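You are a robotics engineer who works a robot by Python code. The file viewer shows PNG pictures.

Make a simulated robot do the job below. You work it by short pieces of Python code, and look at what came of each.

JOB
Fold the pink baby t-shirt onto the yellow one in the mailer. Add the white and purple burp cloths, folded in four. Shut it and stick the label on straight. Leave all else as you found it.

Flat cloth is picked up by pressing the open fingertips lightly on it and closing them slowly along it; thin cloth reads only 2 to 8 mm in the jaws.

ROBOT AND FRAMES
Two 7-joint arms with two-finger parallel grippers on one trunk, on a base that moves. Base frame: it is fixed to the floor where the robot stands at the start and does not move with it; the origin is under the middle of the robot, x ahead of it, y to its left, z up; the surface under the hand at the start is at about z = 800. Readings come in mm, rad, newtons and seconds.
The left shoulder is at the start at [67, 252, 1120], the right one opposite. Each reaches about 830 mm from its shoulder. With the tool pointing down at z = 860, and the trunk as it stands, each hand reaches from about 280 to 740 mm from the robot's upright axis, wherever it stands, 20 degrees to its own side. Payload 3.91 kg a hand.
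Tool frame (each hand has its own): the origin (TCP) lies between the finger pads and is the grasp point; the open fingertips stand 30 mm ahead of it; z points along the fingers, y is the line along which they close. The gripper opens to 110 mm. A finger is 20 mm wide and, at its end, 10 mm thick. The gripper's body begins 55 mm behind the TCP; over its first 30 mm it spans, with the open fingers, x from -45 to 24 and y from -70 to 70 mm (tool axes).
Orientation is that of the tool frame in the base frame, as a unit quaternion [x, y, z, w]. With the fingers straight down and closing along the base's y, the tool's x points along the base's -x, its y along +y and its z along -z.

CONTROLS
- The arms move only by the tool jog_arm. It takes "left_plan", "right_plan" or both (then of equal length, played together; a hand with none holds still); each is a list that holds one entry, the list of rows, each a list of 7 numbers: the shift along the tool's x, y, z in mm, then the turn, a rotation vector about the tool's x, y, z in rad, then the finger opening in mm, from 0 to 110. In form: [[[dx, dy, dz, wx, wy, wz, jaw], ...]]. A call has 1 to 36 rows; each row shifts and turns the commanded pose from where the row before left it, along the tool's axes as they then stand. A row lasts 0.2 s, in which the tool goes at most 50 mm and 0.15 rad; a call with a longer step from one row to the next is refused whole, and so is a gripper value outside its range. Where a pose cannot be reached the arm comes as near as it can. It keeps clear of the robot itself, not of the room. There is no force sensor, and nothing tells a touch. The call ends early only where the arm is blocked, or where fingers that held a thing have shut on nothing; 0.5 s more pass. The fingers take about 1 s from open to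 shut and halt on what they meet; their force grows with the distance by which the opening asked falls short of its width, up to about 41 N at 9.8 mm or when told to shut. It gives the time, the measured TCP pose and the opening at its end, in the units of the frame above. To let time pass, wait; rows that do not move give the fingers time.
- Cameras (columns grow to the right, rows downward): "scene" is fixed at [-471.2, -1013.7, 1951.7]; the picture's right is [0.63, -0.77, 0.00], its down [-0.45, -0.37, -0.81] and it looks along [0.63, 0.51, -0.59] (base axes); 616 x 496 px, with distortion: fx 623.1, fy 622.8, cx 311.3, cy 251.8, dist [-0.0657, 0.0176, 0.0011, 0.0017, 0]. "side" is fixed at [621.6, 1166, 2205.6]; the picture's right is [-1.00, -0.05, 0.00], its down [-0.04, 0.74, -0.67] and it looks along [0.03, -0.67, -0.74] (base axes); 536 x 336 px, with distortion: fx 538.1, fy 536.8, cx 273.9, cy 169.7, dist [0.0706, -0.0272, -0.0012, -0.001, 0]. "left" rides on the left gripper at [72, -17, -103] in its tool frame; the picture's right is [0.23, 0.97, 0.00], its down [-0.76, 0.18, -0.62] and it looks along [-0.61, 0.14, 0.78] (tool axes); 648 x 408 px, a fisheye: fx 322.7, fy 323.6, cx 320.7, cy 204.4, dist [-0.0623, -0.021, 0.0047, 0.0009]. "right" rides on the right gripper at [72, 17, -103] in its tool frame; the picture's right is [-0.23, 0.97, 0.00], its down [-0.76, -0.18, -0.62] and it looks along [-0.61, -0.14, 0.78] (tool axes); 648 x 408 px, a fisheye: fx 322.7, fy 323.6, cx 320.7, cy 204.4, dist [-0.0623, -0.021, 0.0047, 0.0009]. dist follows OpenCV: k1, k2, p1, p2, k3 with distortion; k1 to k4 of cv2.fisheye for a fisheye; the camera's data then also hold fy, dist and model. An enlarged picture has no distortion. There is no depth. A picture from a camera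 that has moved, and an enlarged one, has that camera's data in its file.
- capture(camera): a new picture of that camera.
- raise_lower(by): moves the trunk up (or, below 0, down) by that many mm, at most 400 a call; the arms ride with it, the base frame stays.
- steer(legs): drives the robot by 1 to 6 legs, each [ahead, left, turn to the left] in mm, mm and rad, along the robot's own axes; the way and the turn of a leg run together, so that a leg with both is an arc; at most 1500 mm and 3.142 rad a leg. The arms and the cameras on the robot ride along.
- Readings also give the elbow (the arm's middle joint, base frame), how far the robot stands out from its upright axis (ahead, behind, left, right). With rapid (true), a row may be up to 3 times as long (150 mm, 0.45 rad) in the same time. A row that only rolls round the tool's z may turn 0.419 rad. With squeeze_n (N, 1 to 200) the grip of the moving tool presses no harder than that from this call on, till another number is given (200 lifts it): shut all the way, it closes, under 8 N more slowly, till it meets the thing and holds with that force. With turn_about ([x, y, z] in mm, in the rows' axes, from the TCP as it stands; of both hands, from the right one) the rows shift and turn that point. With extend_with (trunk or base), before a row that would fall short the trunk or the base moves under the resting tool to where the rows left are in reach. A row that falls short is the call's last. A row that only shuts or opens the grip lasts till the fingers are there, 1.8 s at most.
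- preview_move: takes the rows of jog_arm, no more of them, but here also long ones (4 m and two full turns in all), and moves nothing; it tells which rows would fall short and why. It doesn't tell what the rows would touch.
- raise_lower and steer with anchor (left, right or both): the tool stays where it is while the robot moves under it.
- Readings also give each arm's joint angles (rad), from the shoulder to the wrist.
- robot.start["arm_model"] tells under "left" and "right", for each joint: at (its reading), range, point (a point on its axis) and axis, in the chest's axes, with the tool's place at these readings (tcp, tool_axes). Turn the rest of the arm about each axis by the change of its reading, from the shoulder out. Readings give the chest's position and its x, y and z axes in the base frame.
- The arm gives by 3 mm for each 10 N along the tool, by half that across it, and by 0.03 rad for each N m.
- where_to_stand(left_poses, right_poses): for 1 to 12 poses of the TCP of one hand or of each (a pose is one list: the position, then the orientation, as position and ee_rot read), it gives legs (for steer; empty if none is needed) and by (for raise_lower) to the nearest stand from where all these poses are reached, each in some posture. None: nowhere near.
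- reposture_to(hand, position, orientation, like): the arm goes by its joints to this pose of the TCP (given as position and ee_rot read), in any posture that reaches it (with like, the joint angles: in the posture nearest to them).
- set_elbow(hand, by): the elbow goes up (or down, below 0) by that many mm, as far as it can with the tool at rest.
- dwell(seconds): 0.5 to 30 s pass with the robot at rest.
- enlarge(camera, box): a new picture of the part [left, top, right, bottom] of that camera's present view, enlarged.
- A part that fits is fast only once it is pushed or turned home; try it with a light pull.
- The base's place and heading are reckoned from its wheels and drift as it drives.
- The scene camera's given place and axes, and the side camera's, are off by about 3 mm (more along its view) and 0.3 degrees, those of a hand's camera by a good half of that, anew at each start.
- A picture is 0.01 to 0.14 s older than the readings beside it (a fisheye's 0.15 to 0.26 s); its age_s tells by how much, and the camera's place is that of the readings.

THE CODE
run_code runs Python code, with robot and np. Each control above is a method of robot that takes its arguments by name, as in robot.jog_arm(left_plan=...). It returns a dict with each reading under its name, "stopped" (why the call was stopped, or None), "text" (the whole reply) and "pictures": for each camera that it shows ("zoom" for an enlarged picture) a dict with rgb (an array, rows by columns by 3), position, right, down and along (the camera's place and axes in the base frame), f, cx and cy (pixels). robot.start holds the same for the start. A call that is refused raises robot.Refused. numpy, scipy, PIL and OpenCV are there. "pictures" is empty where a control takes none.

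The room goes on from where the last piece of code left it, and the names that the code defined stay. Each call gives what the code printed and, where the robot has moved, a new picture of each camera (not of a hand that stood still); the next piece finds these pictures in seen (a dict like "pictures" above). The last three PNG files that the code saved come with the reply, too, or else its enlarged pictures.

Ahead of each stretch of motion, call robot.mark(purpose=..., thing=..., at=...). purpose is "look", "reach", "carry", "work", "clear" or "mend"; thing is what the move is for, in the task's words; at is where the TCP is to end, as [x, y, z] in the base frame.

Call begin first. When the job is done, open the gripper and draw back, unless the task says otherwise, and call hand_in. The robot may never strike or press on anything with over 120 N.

Request:
begin()

```text
The code runs in /workdir/runs/start0.
t: 0.0
left_position: [496.3, -45.8, 1040.0]
left_ee_rot: [-0.002, 1.0, 0.004, -0.001]
left_grip_width: 109.9
left_joint angles: [2.246, 0.054, -1.478, 1.365, 1.73, -1.716, 1.333]
left_elbow: [395.1, 239.8, 1182.9]
right_position: [377.7, -497.1, 1115.1]
right_ee_rot: [0.002, 1.0, 0.001, 0.001]
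right_grip_width: 109.9
right_joint angles: [0.595, 1.89, 0.204, 1.838, 1.969, -1.77, 0.328]
right_elbow: [84.9, -566.0, 1232.9]
trunk travel left (down, up): [-384.0, 130.0]
robot x, y, heading: [0.1, 2.5, 0.002]
stands out: [540.0, 300.0, 310.0, 640.0]
chest position: [49.5, 0.1, 1129.4]
chest axes: [[0.881, 0.0, -0.4731], [0.0, 1.0, 0.0], [0.4731, 0.0, 0.881]]
at 0 s; pictures: scene, right, left, side
```

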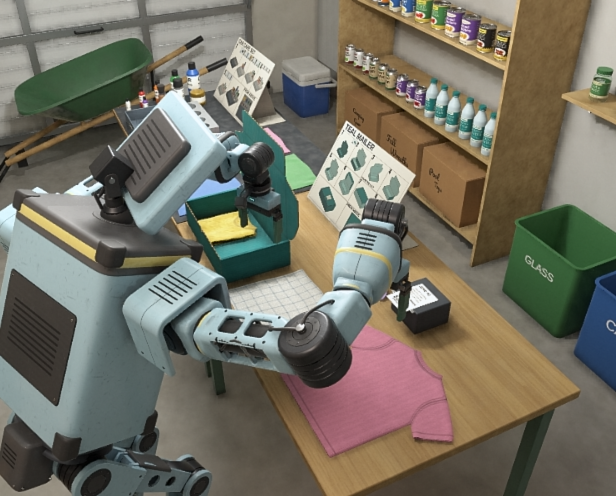

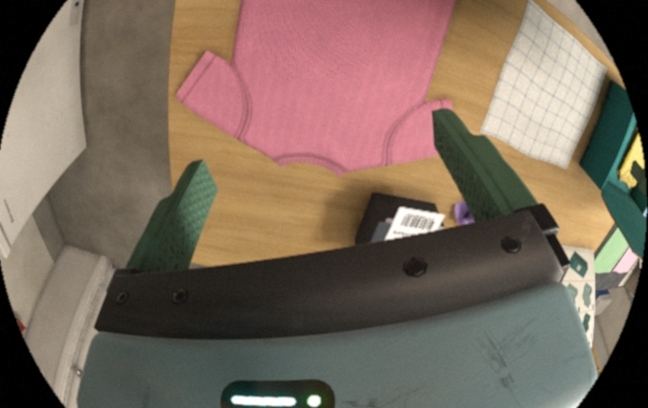

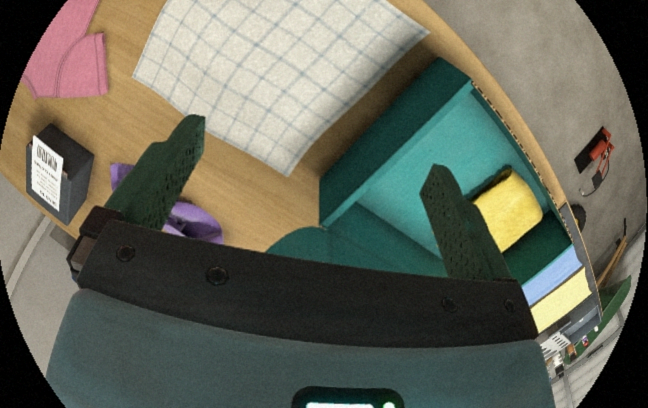

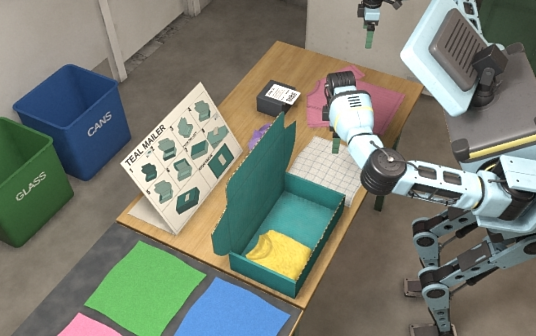

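```python
from PIL import Image
import os
print(robot.start.keys())
print(robot.start['arm_model'])
def sv(p,name):
    Image.fromarray(p['rgb']).save(name)
r=robot.enlarge(camera='side',box=[115,75,255,240]); sv(r['pictures']['zoom'],'a.png'); print({k:v for k,v in r['pictures']['zoom'].items() if k!='rgb'})
r=robot.enlarge(camera='scene',box=[300,110,425,255]); sv(r['pictures']['zoom'],'b.png')
r=robot.enlarge(camera='side',box=[200,100,370,310]); sv(r['pictures']['zoom'],'c.png')
print(r['text'])
```

```text
dict_keys(['stopped', 'text', 't', 'left_position', 'left_ee_rot', 'left_grip_width', 'left_joint angles', 'left_elbow', 'right_position', 'right_ee_rot', 'right_grip_width', 'right_joint angles', 'right_elbow', 'trunk travel left (down, up)', 'robot x, y, heading', 'stands out', 'chest position', 'chest axes', 'pictures', 'arm_model'])
{'left': {'at': [2.24641, 0.0548, -1.47777, 1.36397, 1.72945, -1.71601, 1.33273], 'range': [[-1.15192, 2.96706], [-0.40143, 2.56563], [-2.56563, 2.56563], [0.03491, 2.51327], [-2.86234, 2.86234], [-2.00713, 2.00713], [-3.00197, 3.00197]], 'point': [[20.0, 182.0, 0.0], [20.0, 252.0, 0.0], [97.8, 257.5, 62.3], [278.8, 240.4, 211.0], [316.0, 153.6, 251.6], [346.3, -47.3, 300.1], [372.2, -46.8, 251.7]], 'axis': [[0.0, -1.0, 0.0], [-0.6254, 0.0, 0.7803], [-0.7791, -0.0549, -0.6245], [0.6267, -0.0928, -0.7737], [-0.1448, 0.9617, -0.2326], [-0.8551, -0.2399, -0.4597], [-0.4717, -0.0082, 0.8817]], 'slides': [False, False, False, False, False, False, False], 'tcp': [435.9, -45.7, 132.6], 'tool_axes': [[-0.8817, -0.0043, -0.4718], [-0.0077, 1.0, 0.0052], [0.4717, 0.0082, -0.8817]]}, 'right': {'at': [0.59498, 1.89054, 0.20403, 1.83713, 1.96838, -1.76889, 0.32777], 'range': [[-1.15192, 2.96706], [-0.40143, 2.56563], [-2.56563, 2.56563], [0.03491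, 2.51327], [-2.86234, 2.86234], [-2.00713, 2.00713], [-3.00197, 3.00197]], 'point': [[20.0, -182.0, 0.0], [20.0, -252.0, 0.0], [2.4, -346.8, 26.0], [-17.5, -566.0, 107.9], [54.1, -562.4, 181.4], [205.5, -497.3, 309.8], [231.6, -497.2, 261.4]], 'axis': [[0.0, -1.0, 0.0], [-0.8281, 0.0, -0.5605], [-0.1762, -0.9493, 0.2603], [-0.6889, 0.3078, 0.6562], [0.7247, 0.3114, 0.6147], [0.2807, -0.9481, 0.1494], [0.4743, 0.0018, -0.8803]], 'slides': [False, False, False, False, False, False, False], 'tcp': [295.7, -497.0, 142.6], 'tool_axes': [[-0.8803, 0.0042, -0.4743], [0.0029, 1.0, 0.0035], [0.4743, 0.0018, -0.8803]]}}
{'position': array([ 621.6, 1166. , 2205.6]), 'right': array([-0.9988, -0.0486,  0.    ]), 'down': array([-0.036 ,  0.7404, -0.6712]), 'along': array([ 0.0326, -0.6704, -0.7413]), 'f': 1081.9, 'cx': 445.5, 'cy': 190.1, 'age_s': 0.062}
1.58 times; it has an f, cx and cy of its own
at 0 s; pictures: a.png, b.png, c.png
```

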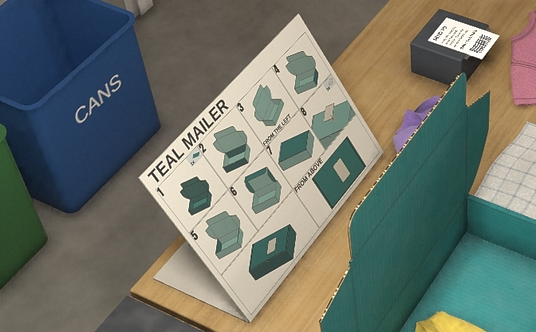

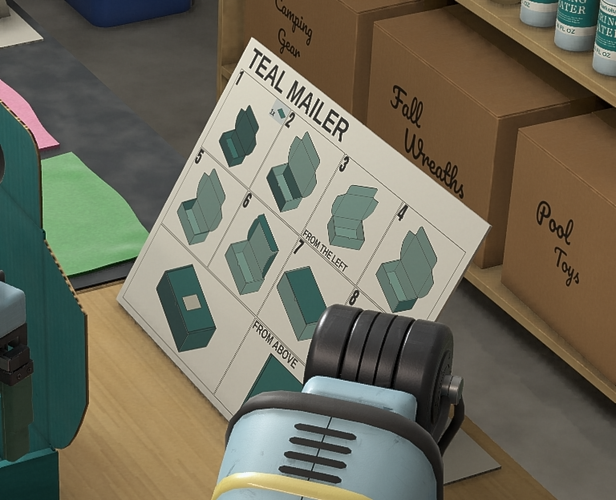

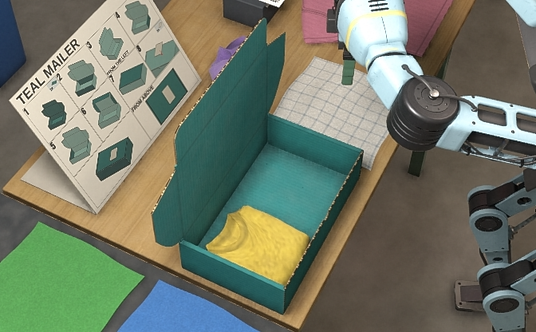

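```python
def zoom(cam,box,name,scale=1):
    r=robot.enlarge(camera=cam,box=box); p=r['pictures']['zoom']
    im=Image.fromarray(p['rgb'])
    if scale!=1: im=im.resize((int(im.width*scale),int(im.height*scale)),Image.LANCZOS)
    im.save(name); return p
zoom('scene',[320,125,400,190],'a.png',2)
zoom('scene',[305,160,385,225],'b.png',2)
zoom('side',[160,120,240,195],'c.png',2)
```

```text
at 0 s; pictures: a.png, b.png, c.png
```

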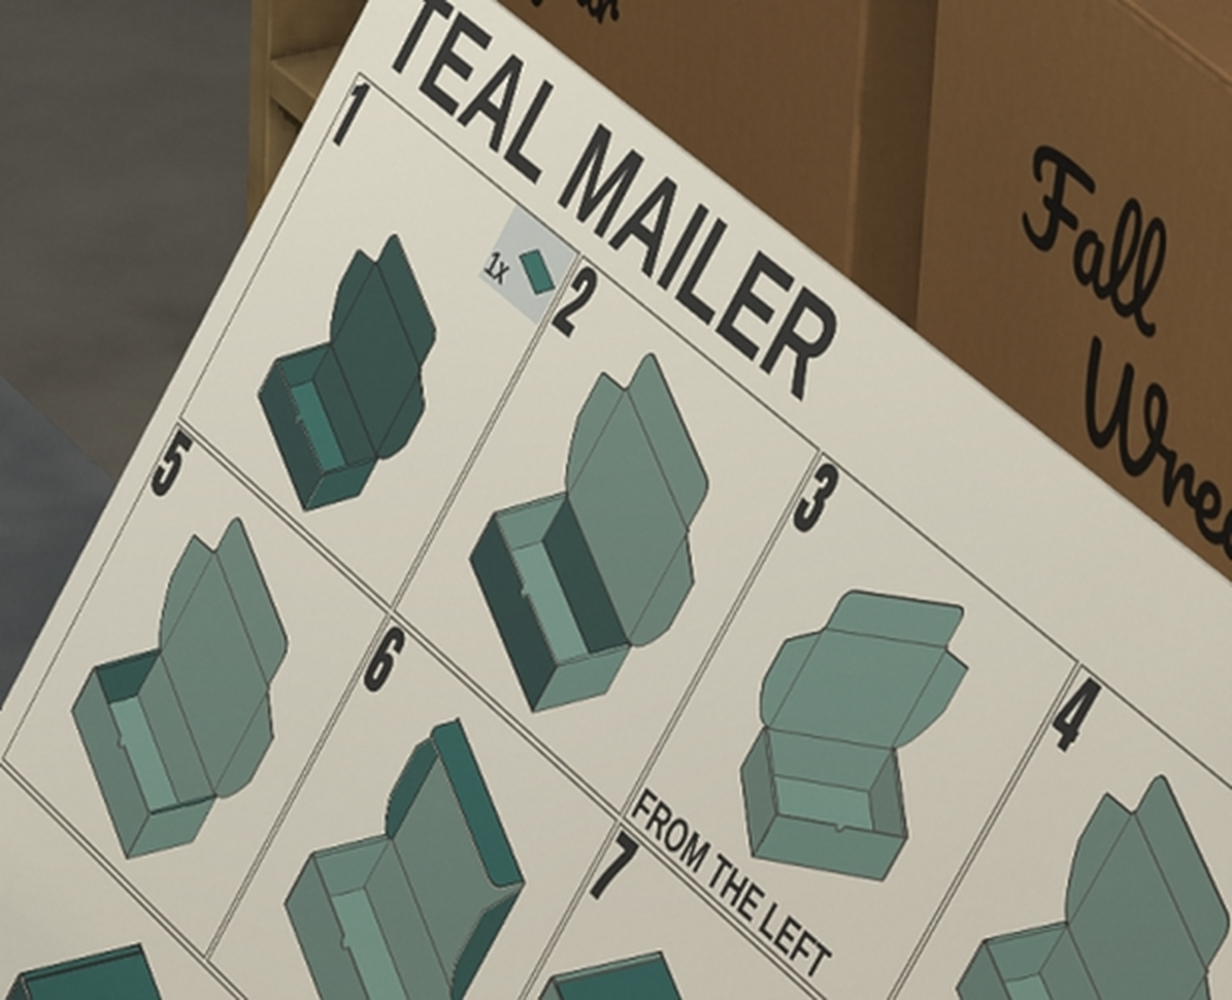

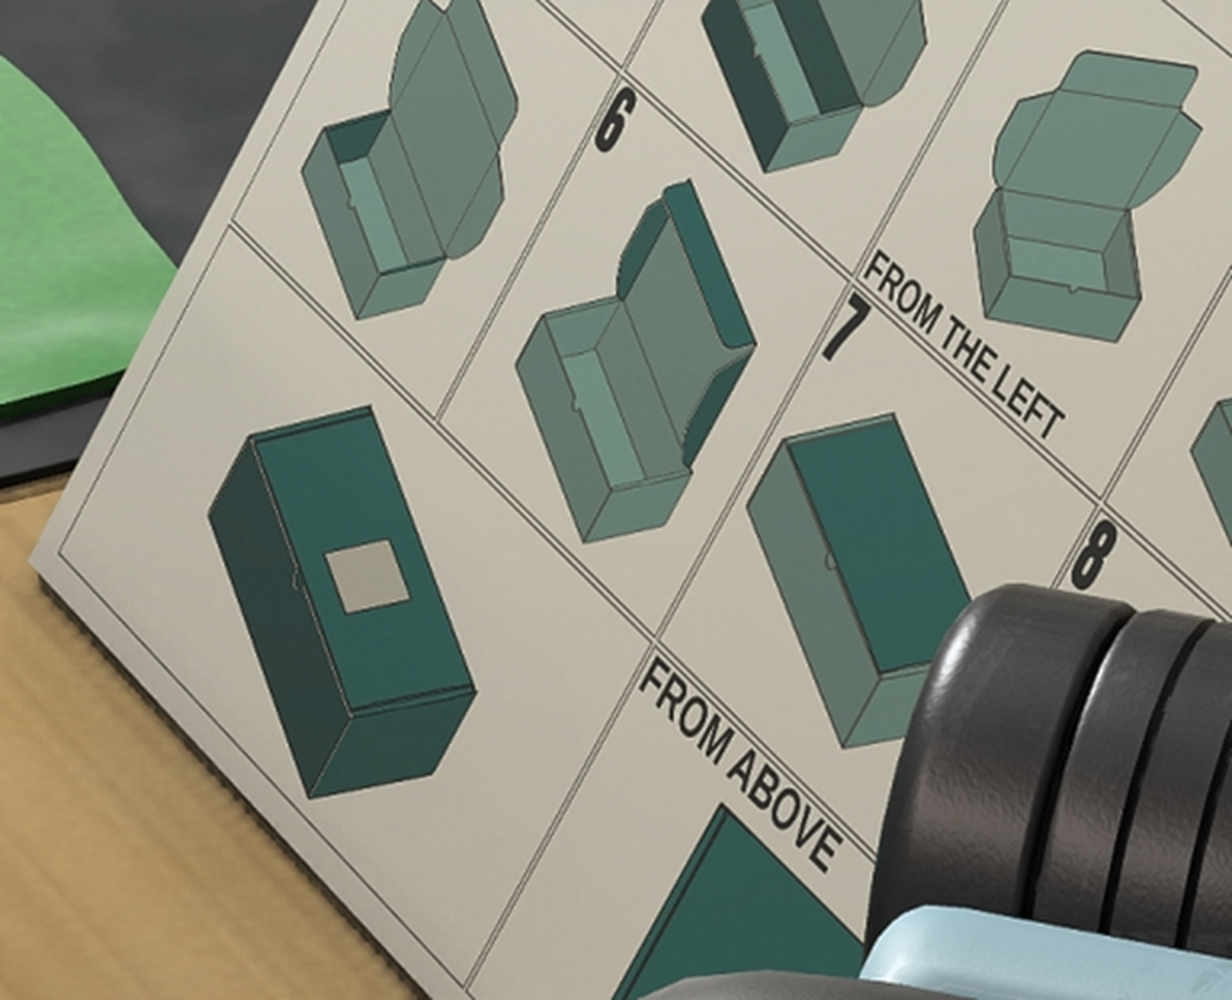

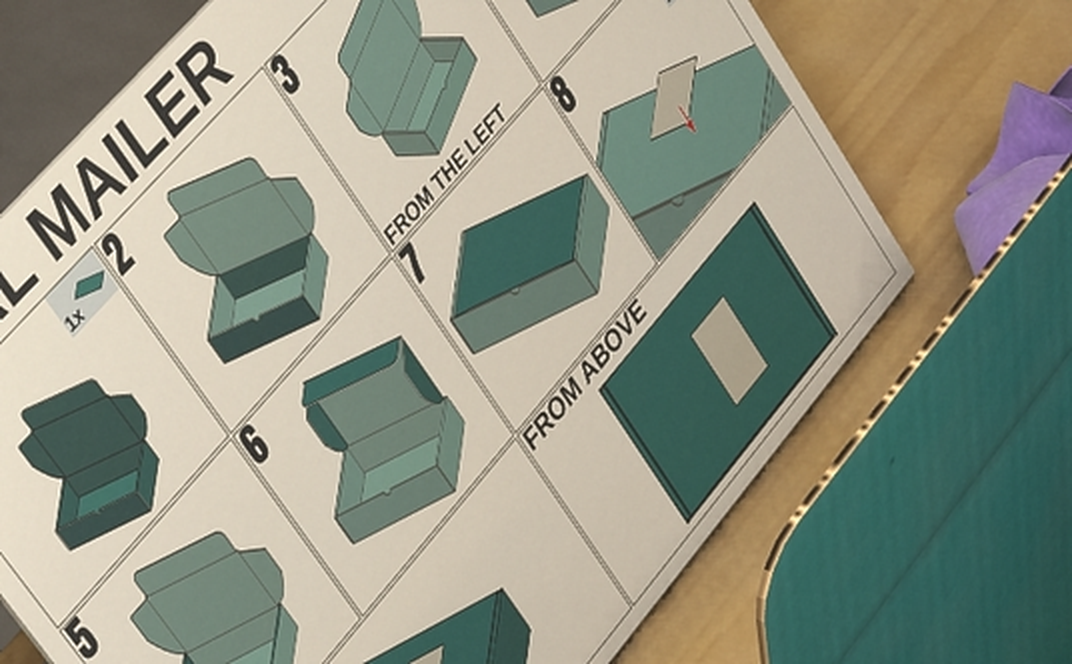

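```python
zoom('scene',[165,100,335,290],'a.png',2)
zoom('side',[205,190,345,305],'b.png',2)
zoom('side',[205,105,355,220],'c.png',2)
```

```text
at 0 s; pictures: a.png, b.png, c.png
```

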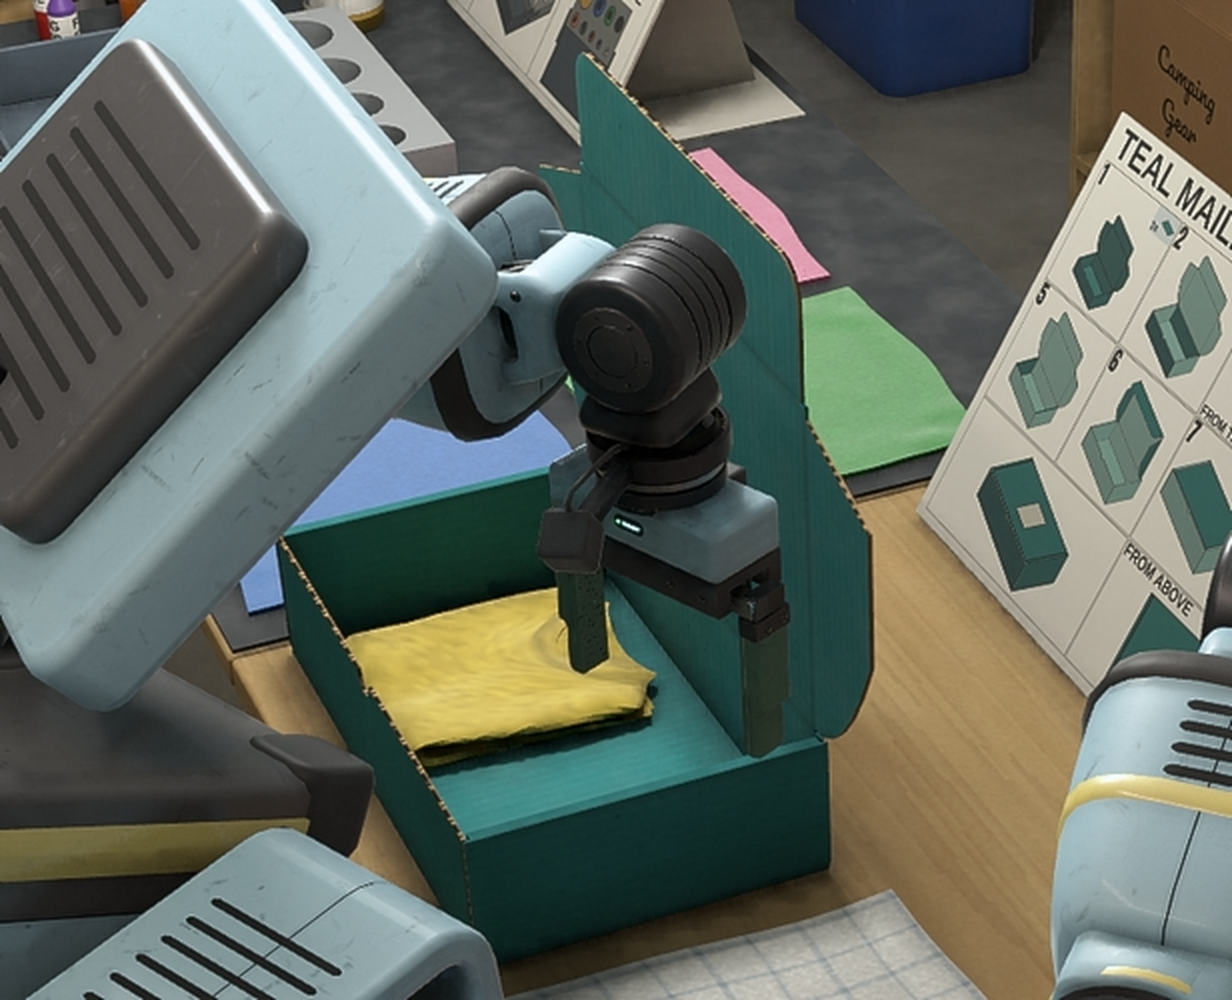

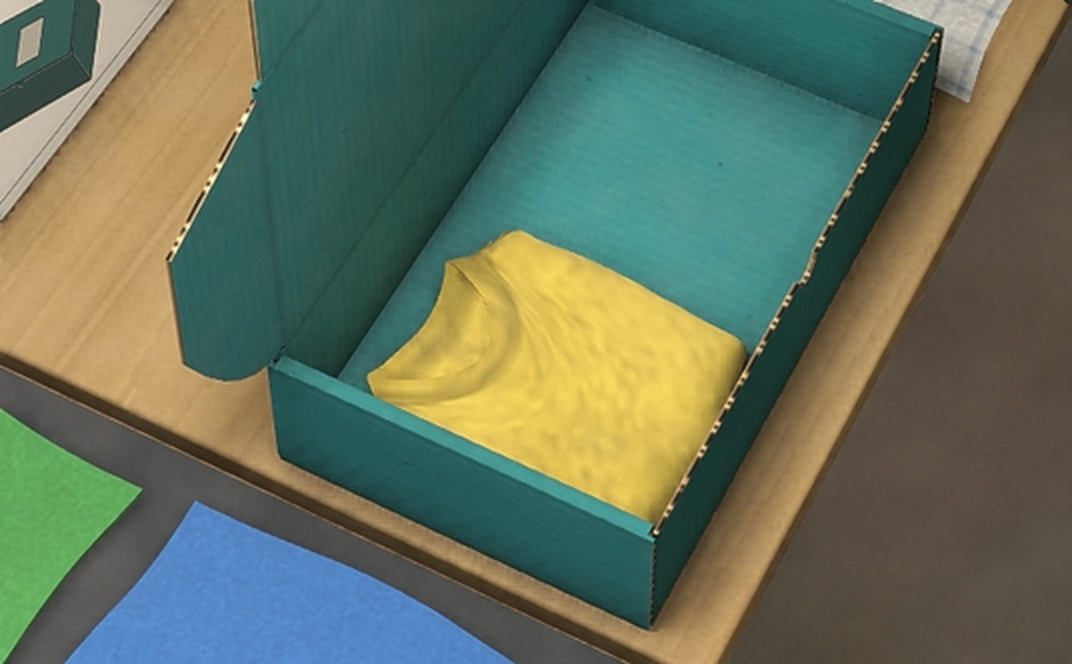

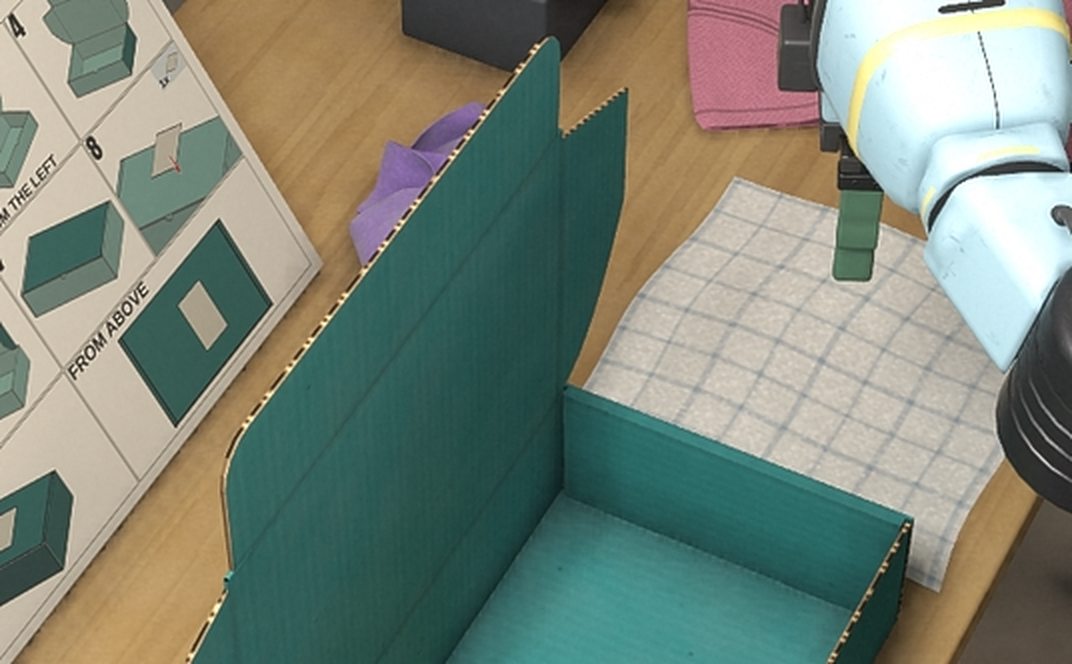

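```python
import cv2
from scipy.spatial.transform import Rotation as Rot
for k,p in robot.start['pictures'].items(): print(k,{a:b for a,b in p.items() if a!='rgb'})
def camR(p): return np.array([p['right'],p['down'],p['along']],float)
def proj(p,X):
    X=np.asarray(X,float); sh=X.shape[:-1]; X=X.reshape(-1,3)
    c=(X-np.array(p['position']))@camR(p).T
    fx=p['f']; fy=p.get('fy',fx); d=p.get('dist',None); m=p.get('model',None)
    if d is not None and len(d)==4:
        r=np.hypot(c[:,0],c[:,1]); th=np.arctan2(r,c[:,2])
        td=th*(1+d[0]*th**2+d[1]*th**4+d[2]*th**6+d[3]*th**8)
        s=td/np.maximum(r,1e-9); x=c[:,0]*s; y=c[:,1]*s
        x[th>1.45]=1e3
    else:
        x=c[:,0]/c[:,2]; y=c[:,1]/c[:,2]
        if d is not None:
            r2=x*x+y*y; k=1+d[0]*r2+d[1]*r2**2+d[4]*r2**3
            x,y=x*k+2*d[2]*x*y+d[3]*(r2+2*x*x), y*k+d[2]*(r2+2*y*y)+2*d[3]*x*y
    return np.stack([fx*x+p['cx'],fy*y+p['cy']],-1).reshape(sh+(2,))
def ray(p,uv):
    uv=np.array(uv,float).reshape(-1,1,2)
    K=np.array([[p['f'],0,p['cx']],[0,p.get('fy',p['f']),p['cy']],[0,0,1.]])
    d=p.get('dist',None)
    if d is not None and len(d)==4:
        x=(uv[:,0,0]-K[0,2])/K[0,0]; y=(uv[:,0,1]-K[1,2])/K[1,1]; td=np.hypot(x,y); th=td.copy()
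        for _ in range(30):
            f=th*(1+d[0]*th**2+d[1]*th**4+d[2]*th**6+d[3]*th**8)-td
            th-=f/(1+3*d[0]*th**2+5*d[1]*th**4+7*d[2]*th**6+9*d[3]*th**8)
        v=np.stack([x/td*np.sin(th),y/td*np.sin(th),np.cos(th)],-1)
    else:
        n=cv2.undistortPoints(uv,K,None if d is None else np.array(d,float))[:,0]
        v=np.c_[n,np.ones(len(n))]
    v=v@camR(p); return v/np.linalg.norm(v,axis=1,keepdims=True)
def unp(p,uv,z):
    v=ray(p,uv); o=np.array(p['position'],float)
    return o+v*((z-o[2])/v[:,2])[:,None]
def tri(obs):
    A=np.zeros((3,3)); b=np.zeros(3)
    for p,uv in obs:
        v=ray(p,uv)[0]; M=np.eye(3)-np.outer(v,v); A+=M; b+=M@np.array(p['position'],float)
    X=np.linalg.solve(A,b)
    res=[np.linalg.norm(np.cross(ray(p,uv)[0],X-np.array(p['position']))) for p,uv in obs]
    return X.round(1),np.round(res,1)
def ortho(p,z,xr,yr,s=1.0,grid=50,name=None):
    # picture up = +x, left = +y
    xs=np.arange(xr[1],xr[0],-1/s); ys=np.arange(yr[1],yr[0],-1/s)
    Y,X=np.meshgrid(ys,xs); uv=proj(p,np.stack([X,Y,np.full_like(X,z)],-1)).astype(np.float32)
    im=cv2.remap(p['rgb'],uv[...,0],uv[...,1],cv2.INTER_CUBIC).copy()
    if grid:
        ov=im.copy()
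        for x in range(int(np.ceil(xr[0]/grid))*grid,int(xr[1]),grid):
            r=int(round((xr[1]-x)*s)); cv2.line(ov,(0,r),(im.shape[1],r),(255,255,255),1)
        for y in range(int(np.ceil(yr[0]/grid))*grid,int(yr[1]),grid):
            c=int(round((yr[1]-y)*s)); cv2.line(ov,(c,0),(c,im.shape[0]),(255,255,255),1)
        im=cv2.addWeighted(im,0.7,ov,0.3,0)
        for x in range(int(np.ceil(xr[0]/grid))*grid,int(xr[1]),grid):
            r=int(round((xr[1]-x)*s)); cv2.putText(im,str(x),(2,r-2),0,0.4,(255,0,0),1,cv2.LINE_AA)
        for y in range(int(np.ceil(yr[0]/grid))*grid,int(yr[1]),grid):
            c=int(round((yr[1]-y)*s)); cv2.putText(im,str(y),(c+2,12),0,0.4,(255,0,0),1,cv2.LINE_AA)
    if name: Image.fromarray(im).save(name)
    return im
S0=robot.start['pictures']
ortho(S0['scene'],800,(50,1050),(-900,550),0.9,100,'a.png');
ortho(S0['side'],800,(50,1050),(-900,550),0.9,100,'b.png');
ortho(S0['right'],800,(50,1050),(-900,550),0.9,100,'c.png');
```

```text
scene {'position': array([ -471.2, -1013.7,  1951.7]), 'right': array([ 0.6335, -0.7738,  0.    ]), 'down': array([-0.4537, -0.3715, -0.81  ]), 'along': array([ 0.6268,  0.5131, -0.5864]), 'f': 623.1, 'cx': 311.3, 'cy': 251.8, 'fy': 622.8, 'dist': array([-0.0657,  0.0176,  0.0011,  0.0017,  0.    ]), 'model': 'radial', 'age_s': 0.068}
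right {'position': array([ 305. , -479.8, 1218.5]), 'right': array([0.2294, 0.9733, 0.0011]), 'down': array([ 0.76  , -0.1799,  0.6245]), 'along': array([ 0.6081, -0.1423, -0.7811]), 'f': 322.7, 'cx': 320.7, 'cy': 204.4, 'fy': 323.6, 'dist': array([-0.0623, -0.021 ,  0.0047,  0.0009]), 'model': 'fisheye', 'age_s': 0.177}
left {'position': array([ 424.5,  -64.2, 1142.7]), 'right': array([-0.2331,  0.9724,  0.0072]), 'down': array([0.7612, 0.1778, 0.6236]), 'along': array([ 0.6052,  0.1508, -0.7817]), 'f': 322.7, 'cx': 320.7, 'cy': 204.4, 'fy': 323.6, 'dist': array([-0.0623, -0.021 ,  0.0047,  0.0009]), 'model': 'fisheye', 'age_s': 0.218}
side {'position': array([ 621.6, 1166. , 2205.6]), 'right': array([-0.9988, -0.0486,  0.    ]), 'down': array([-0.036 ,  0.7404, -0.6712]), 'along': array([ 0.0326, -0.6704, -0.7413]), 'f': 538.1, 'cx': 273.9, 'cy': 169.7, 'fy': 536.8, 'dist': array([ 0.0706, -0.0272, -0.0012, -0.001 ,  0.    ]), 'model': 'radial', 'age_s': 0.062}
at 0 s; pictures: a.png, b.png, c.png
```

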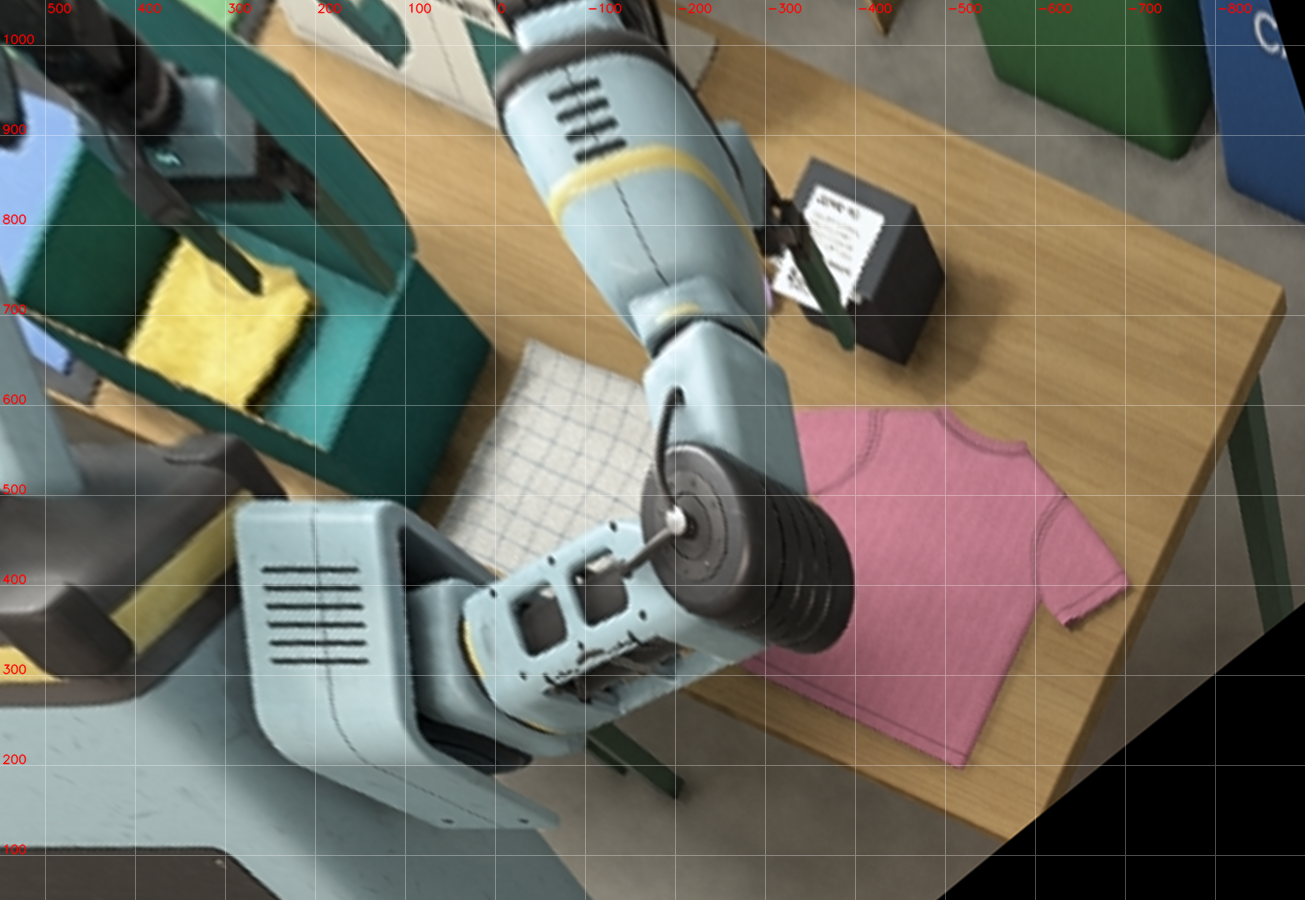

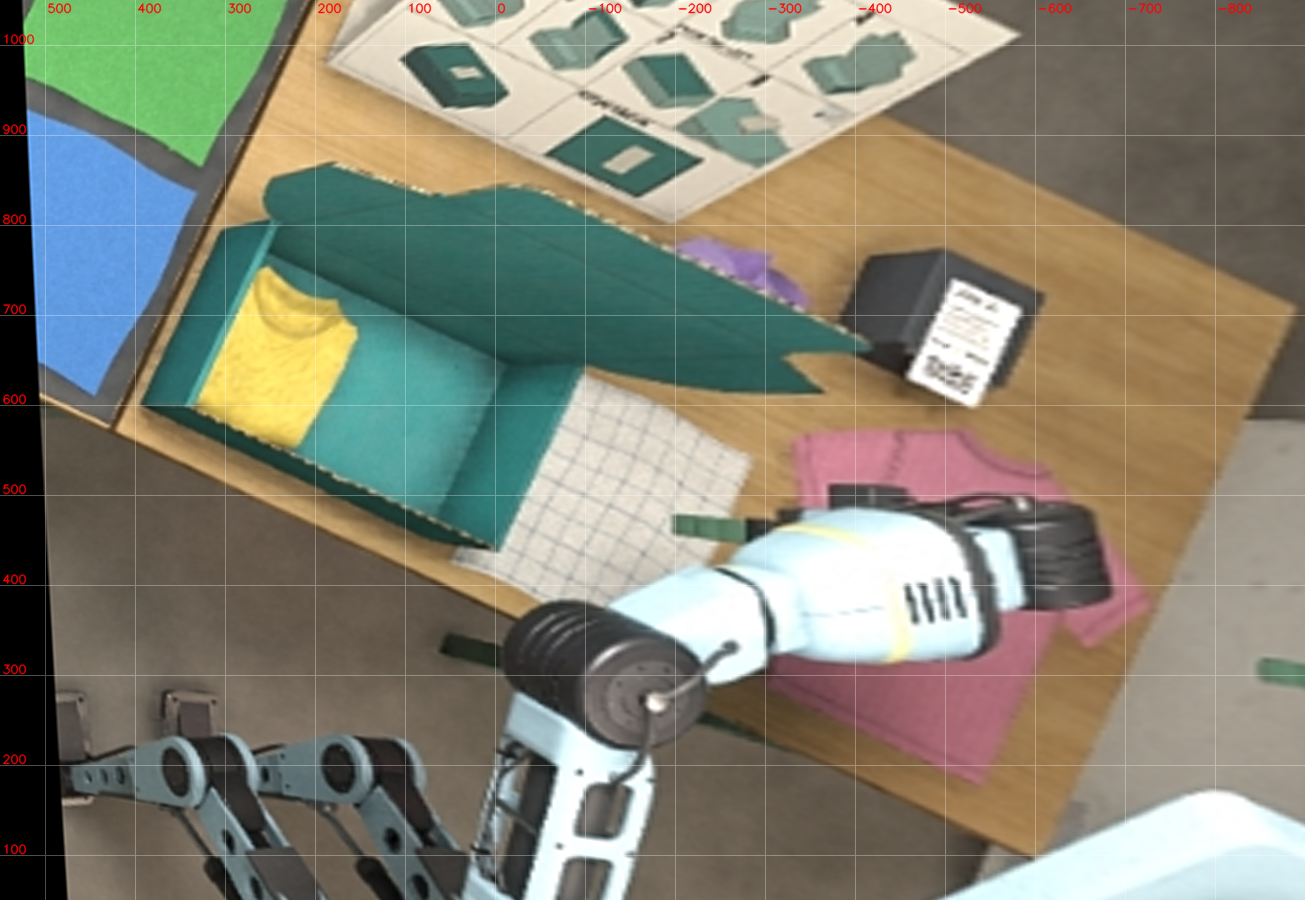

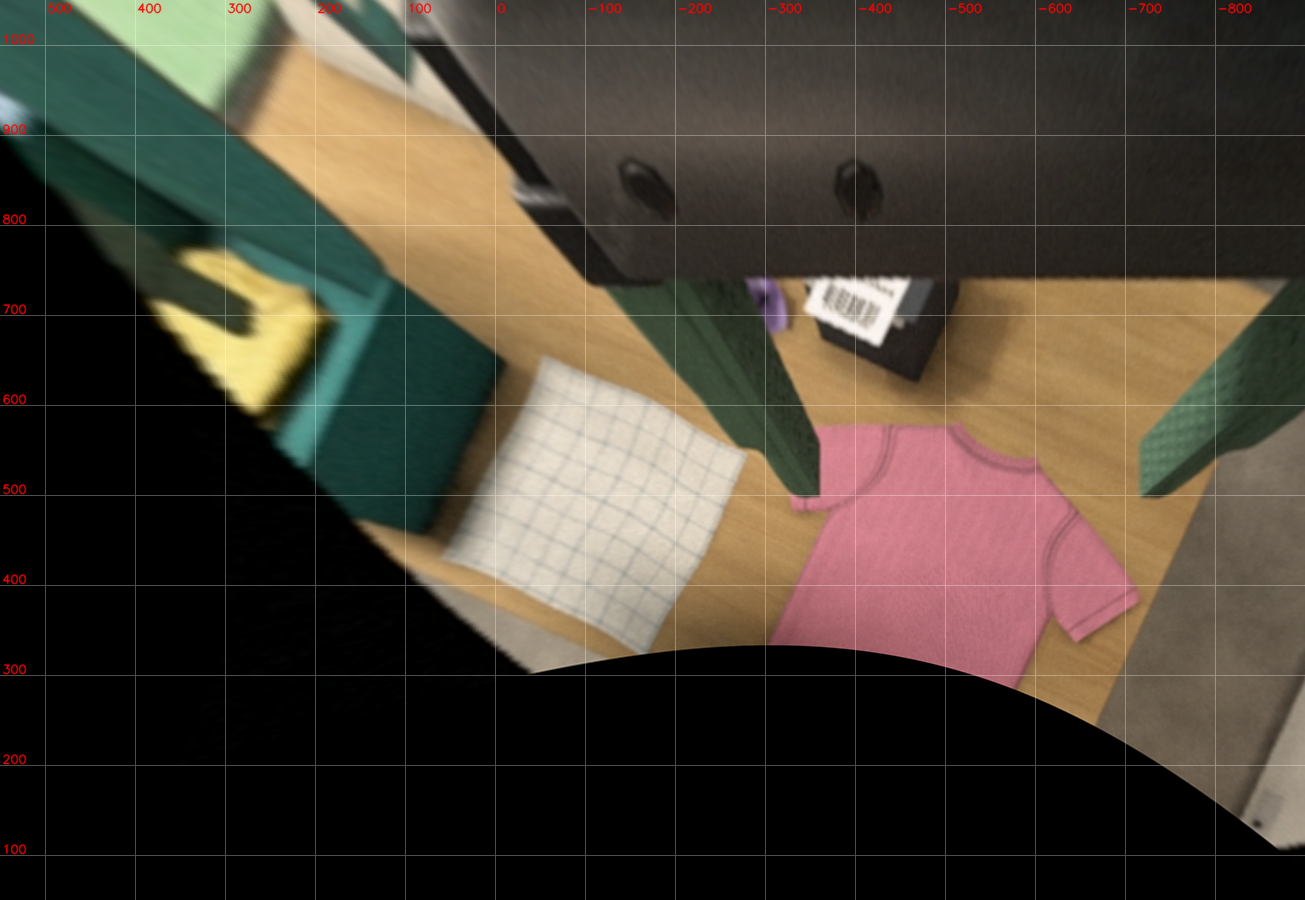

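```python
Z={}
Z['sc_shirt']=zoom('scene',[270,310,470,470],'a.png',2)
Z['sd_shirt']=zoom('side',[290,55,430,145],'b.png',2)
Z['sd_label']=zoom('side',[235,70,325,155],'c.png',2)
```

```text
at 0 s; pictures: a.png, b.png, c.png
```

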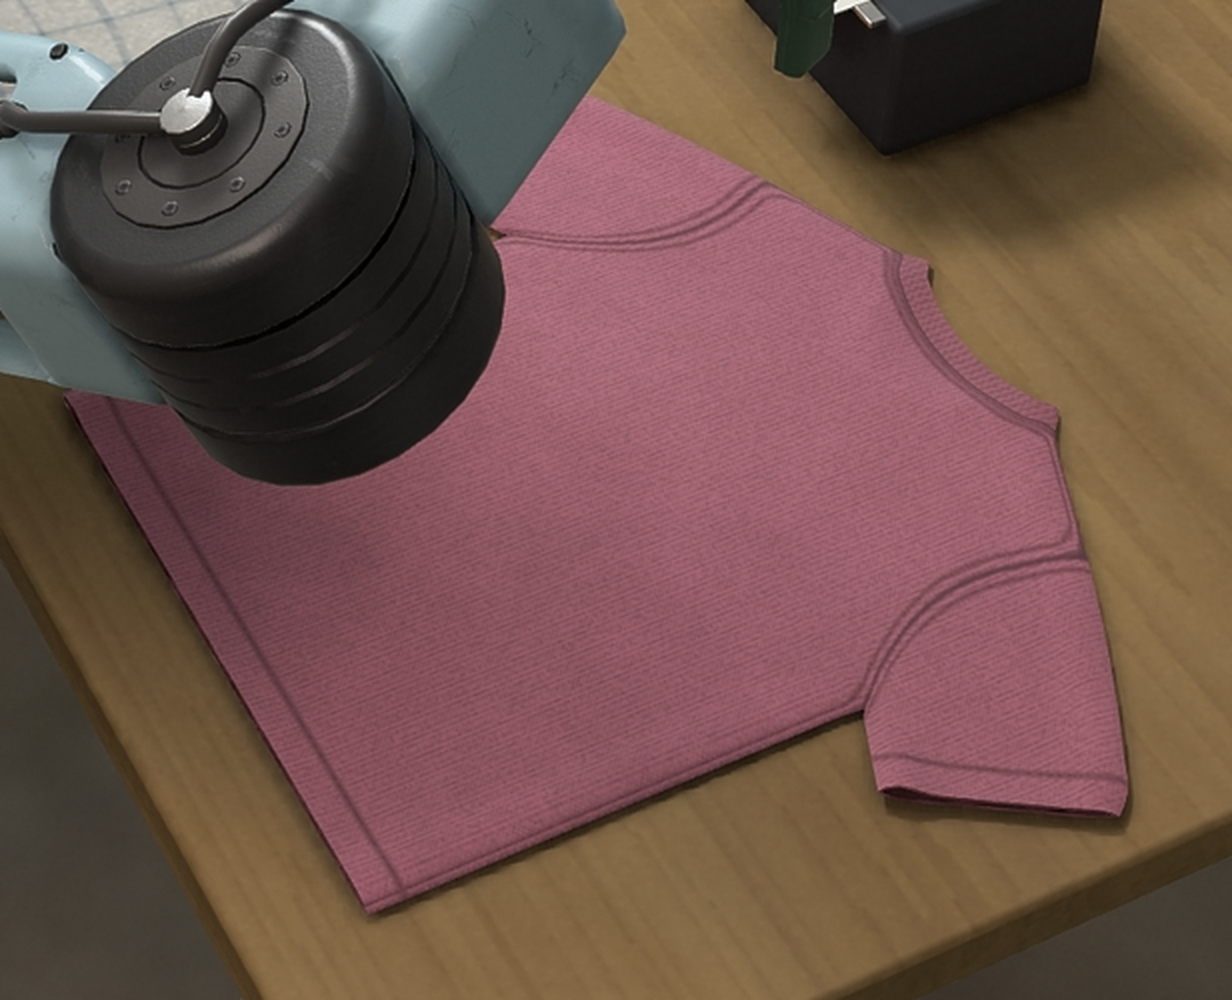

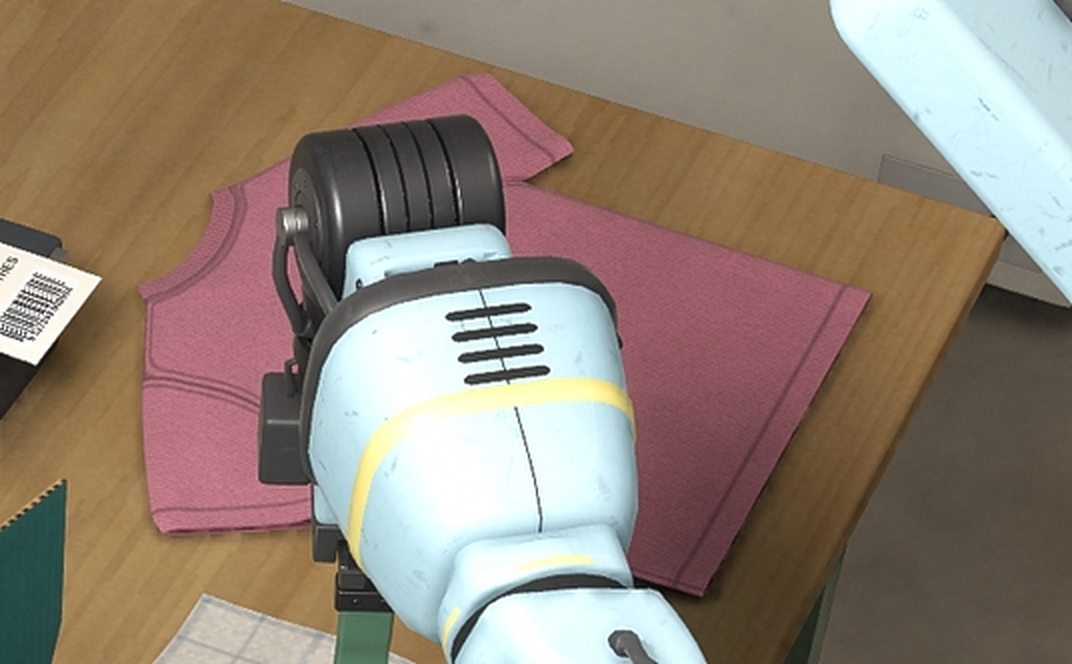

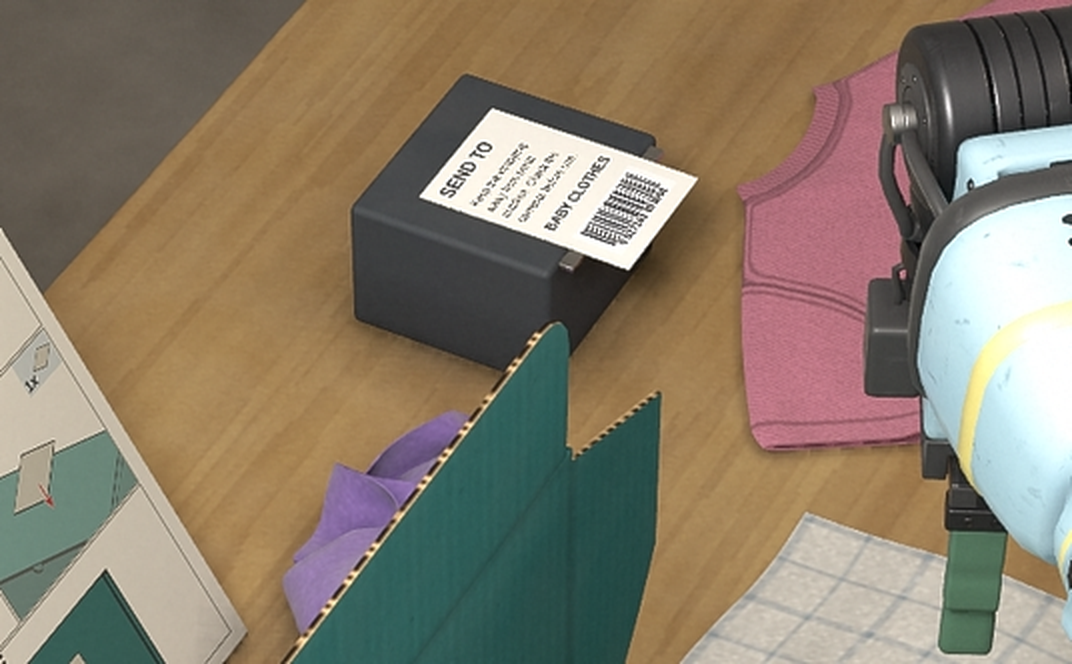

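```python
Z['l_purple']=zoom('left',[10,100,250,260],'a.png',2)
Z['r_label']=zoom('right',[340,160,500,260],'b.png',2)
Z['sc_label']=zoom('scene',[370,265,460,340],'c.png',2)
```

```text
at 0 s; pictures: a.png, b.png, c.png
```

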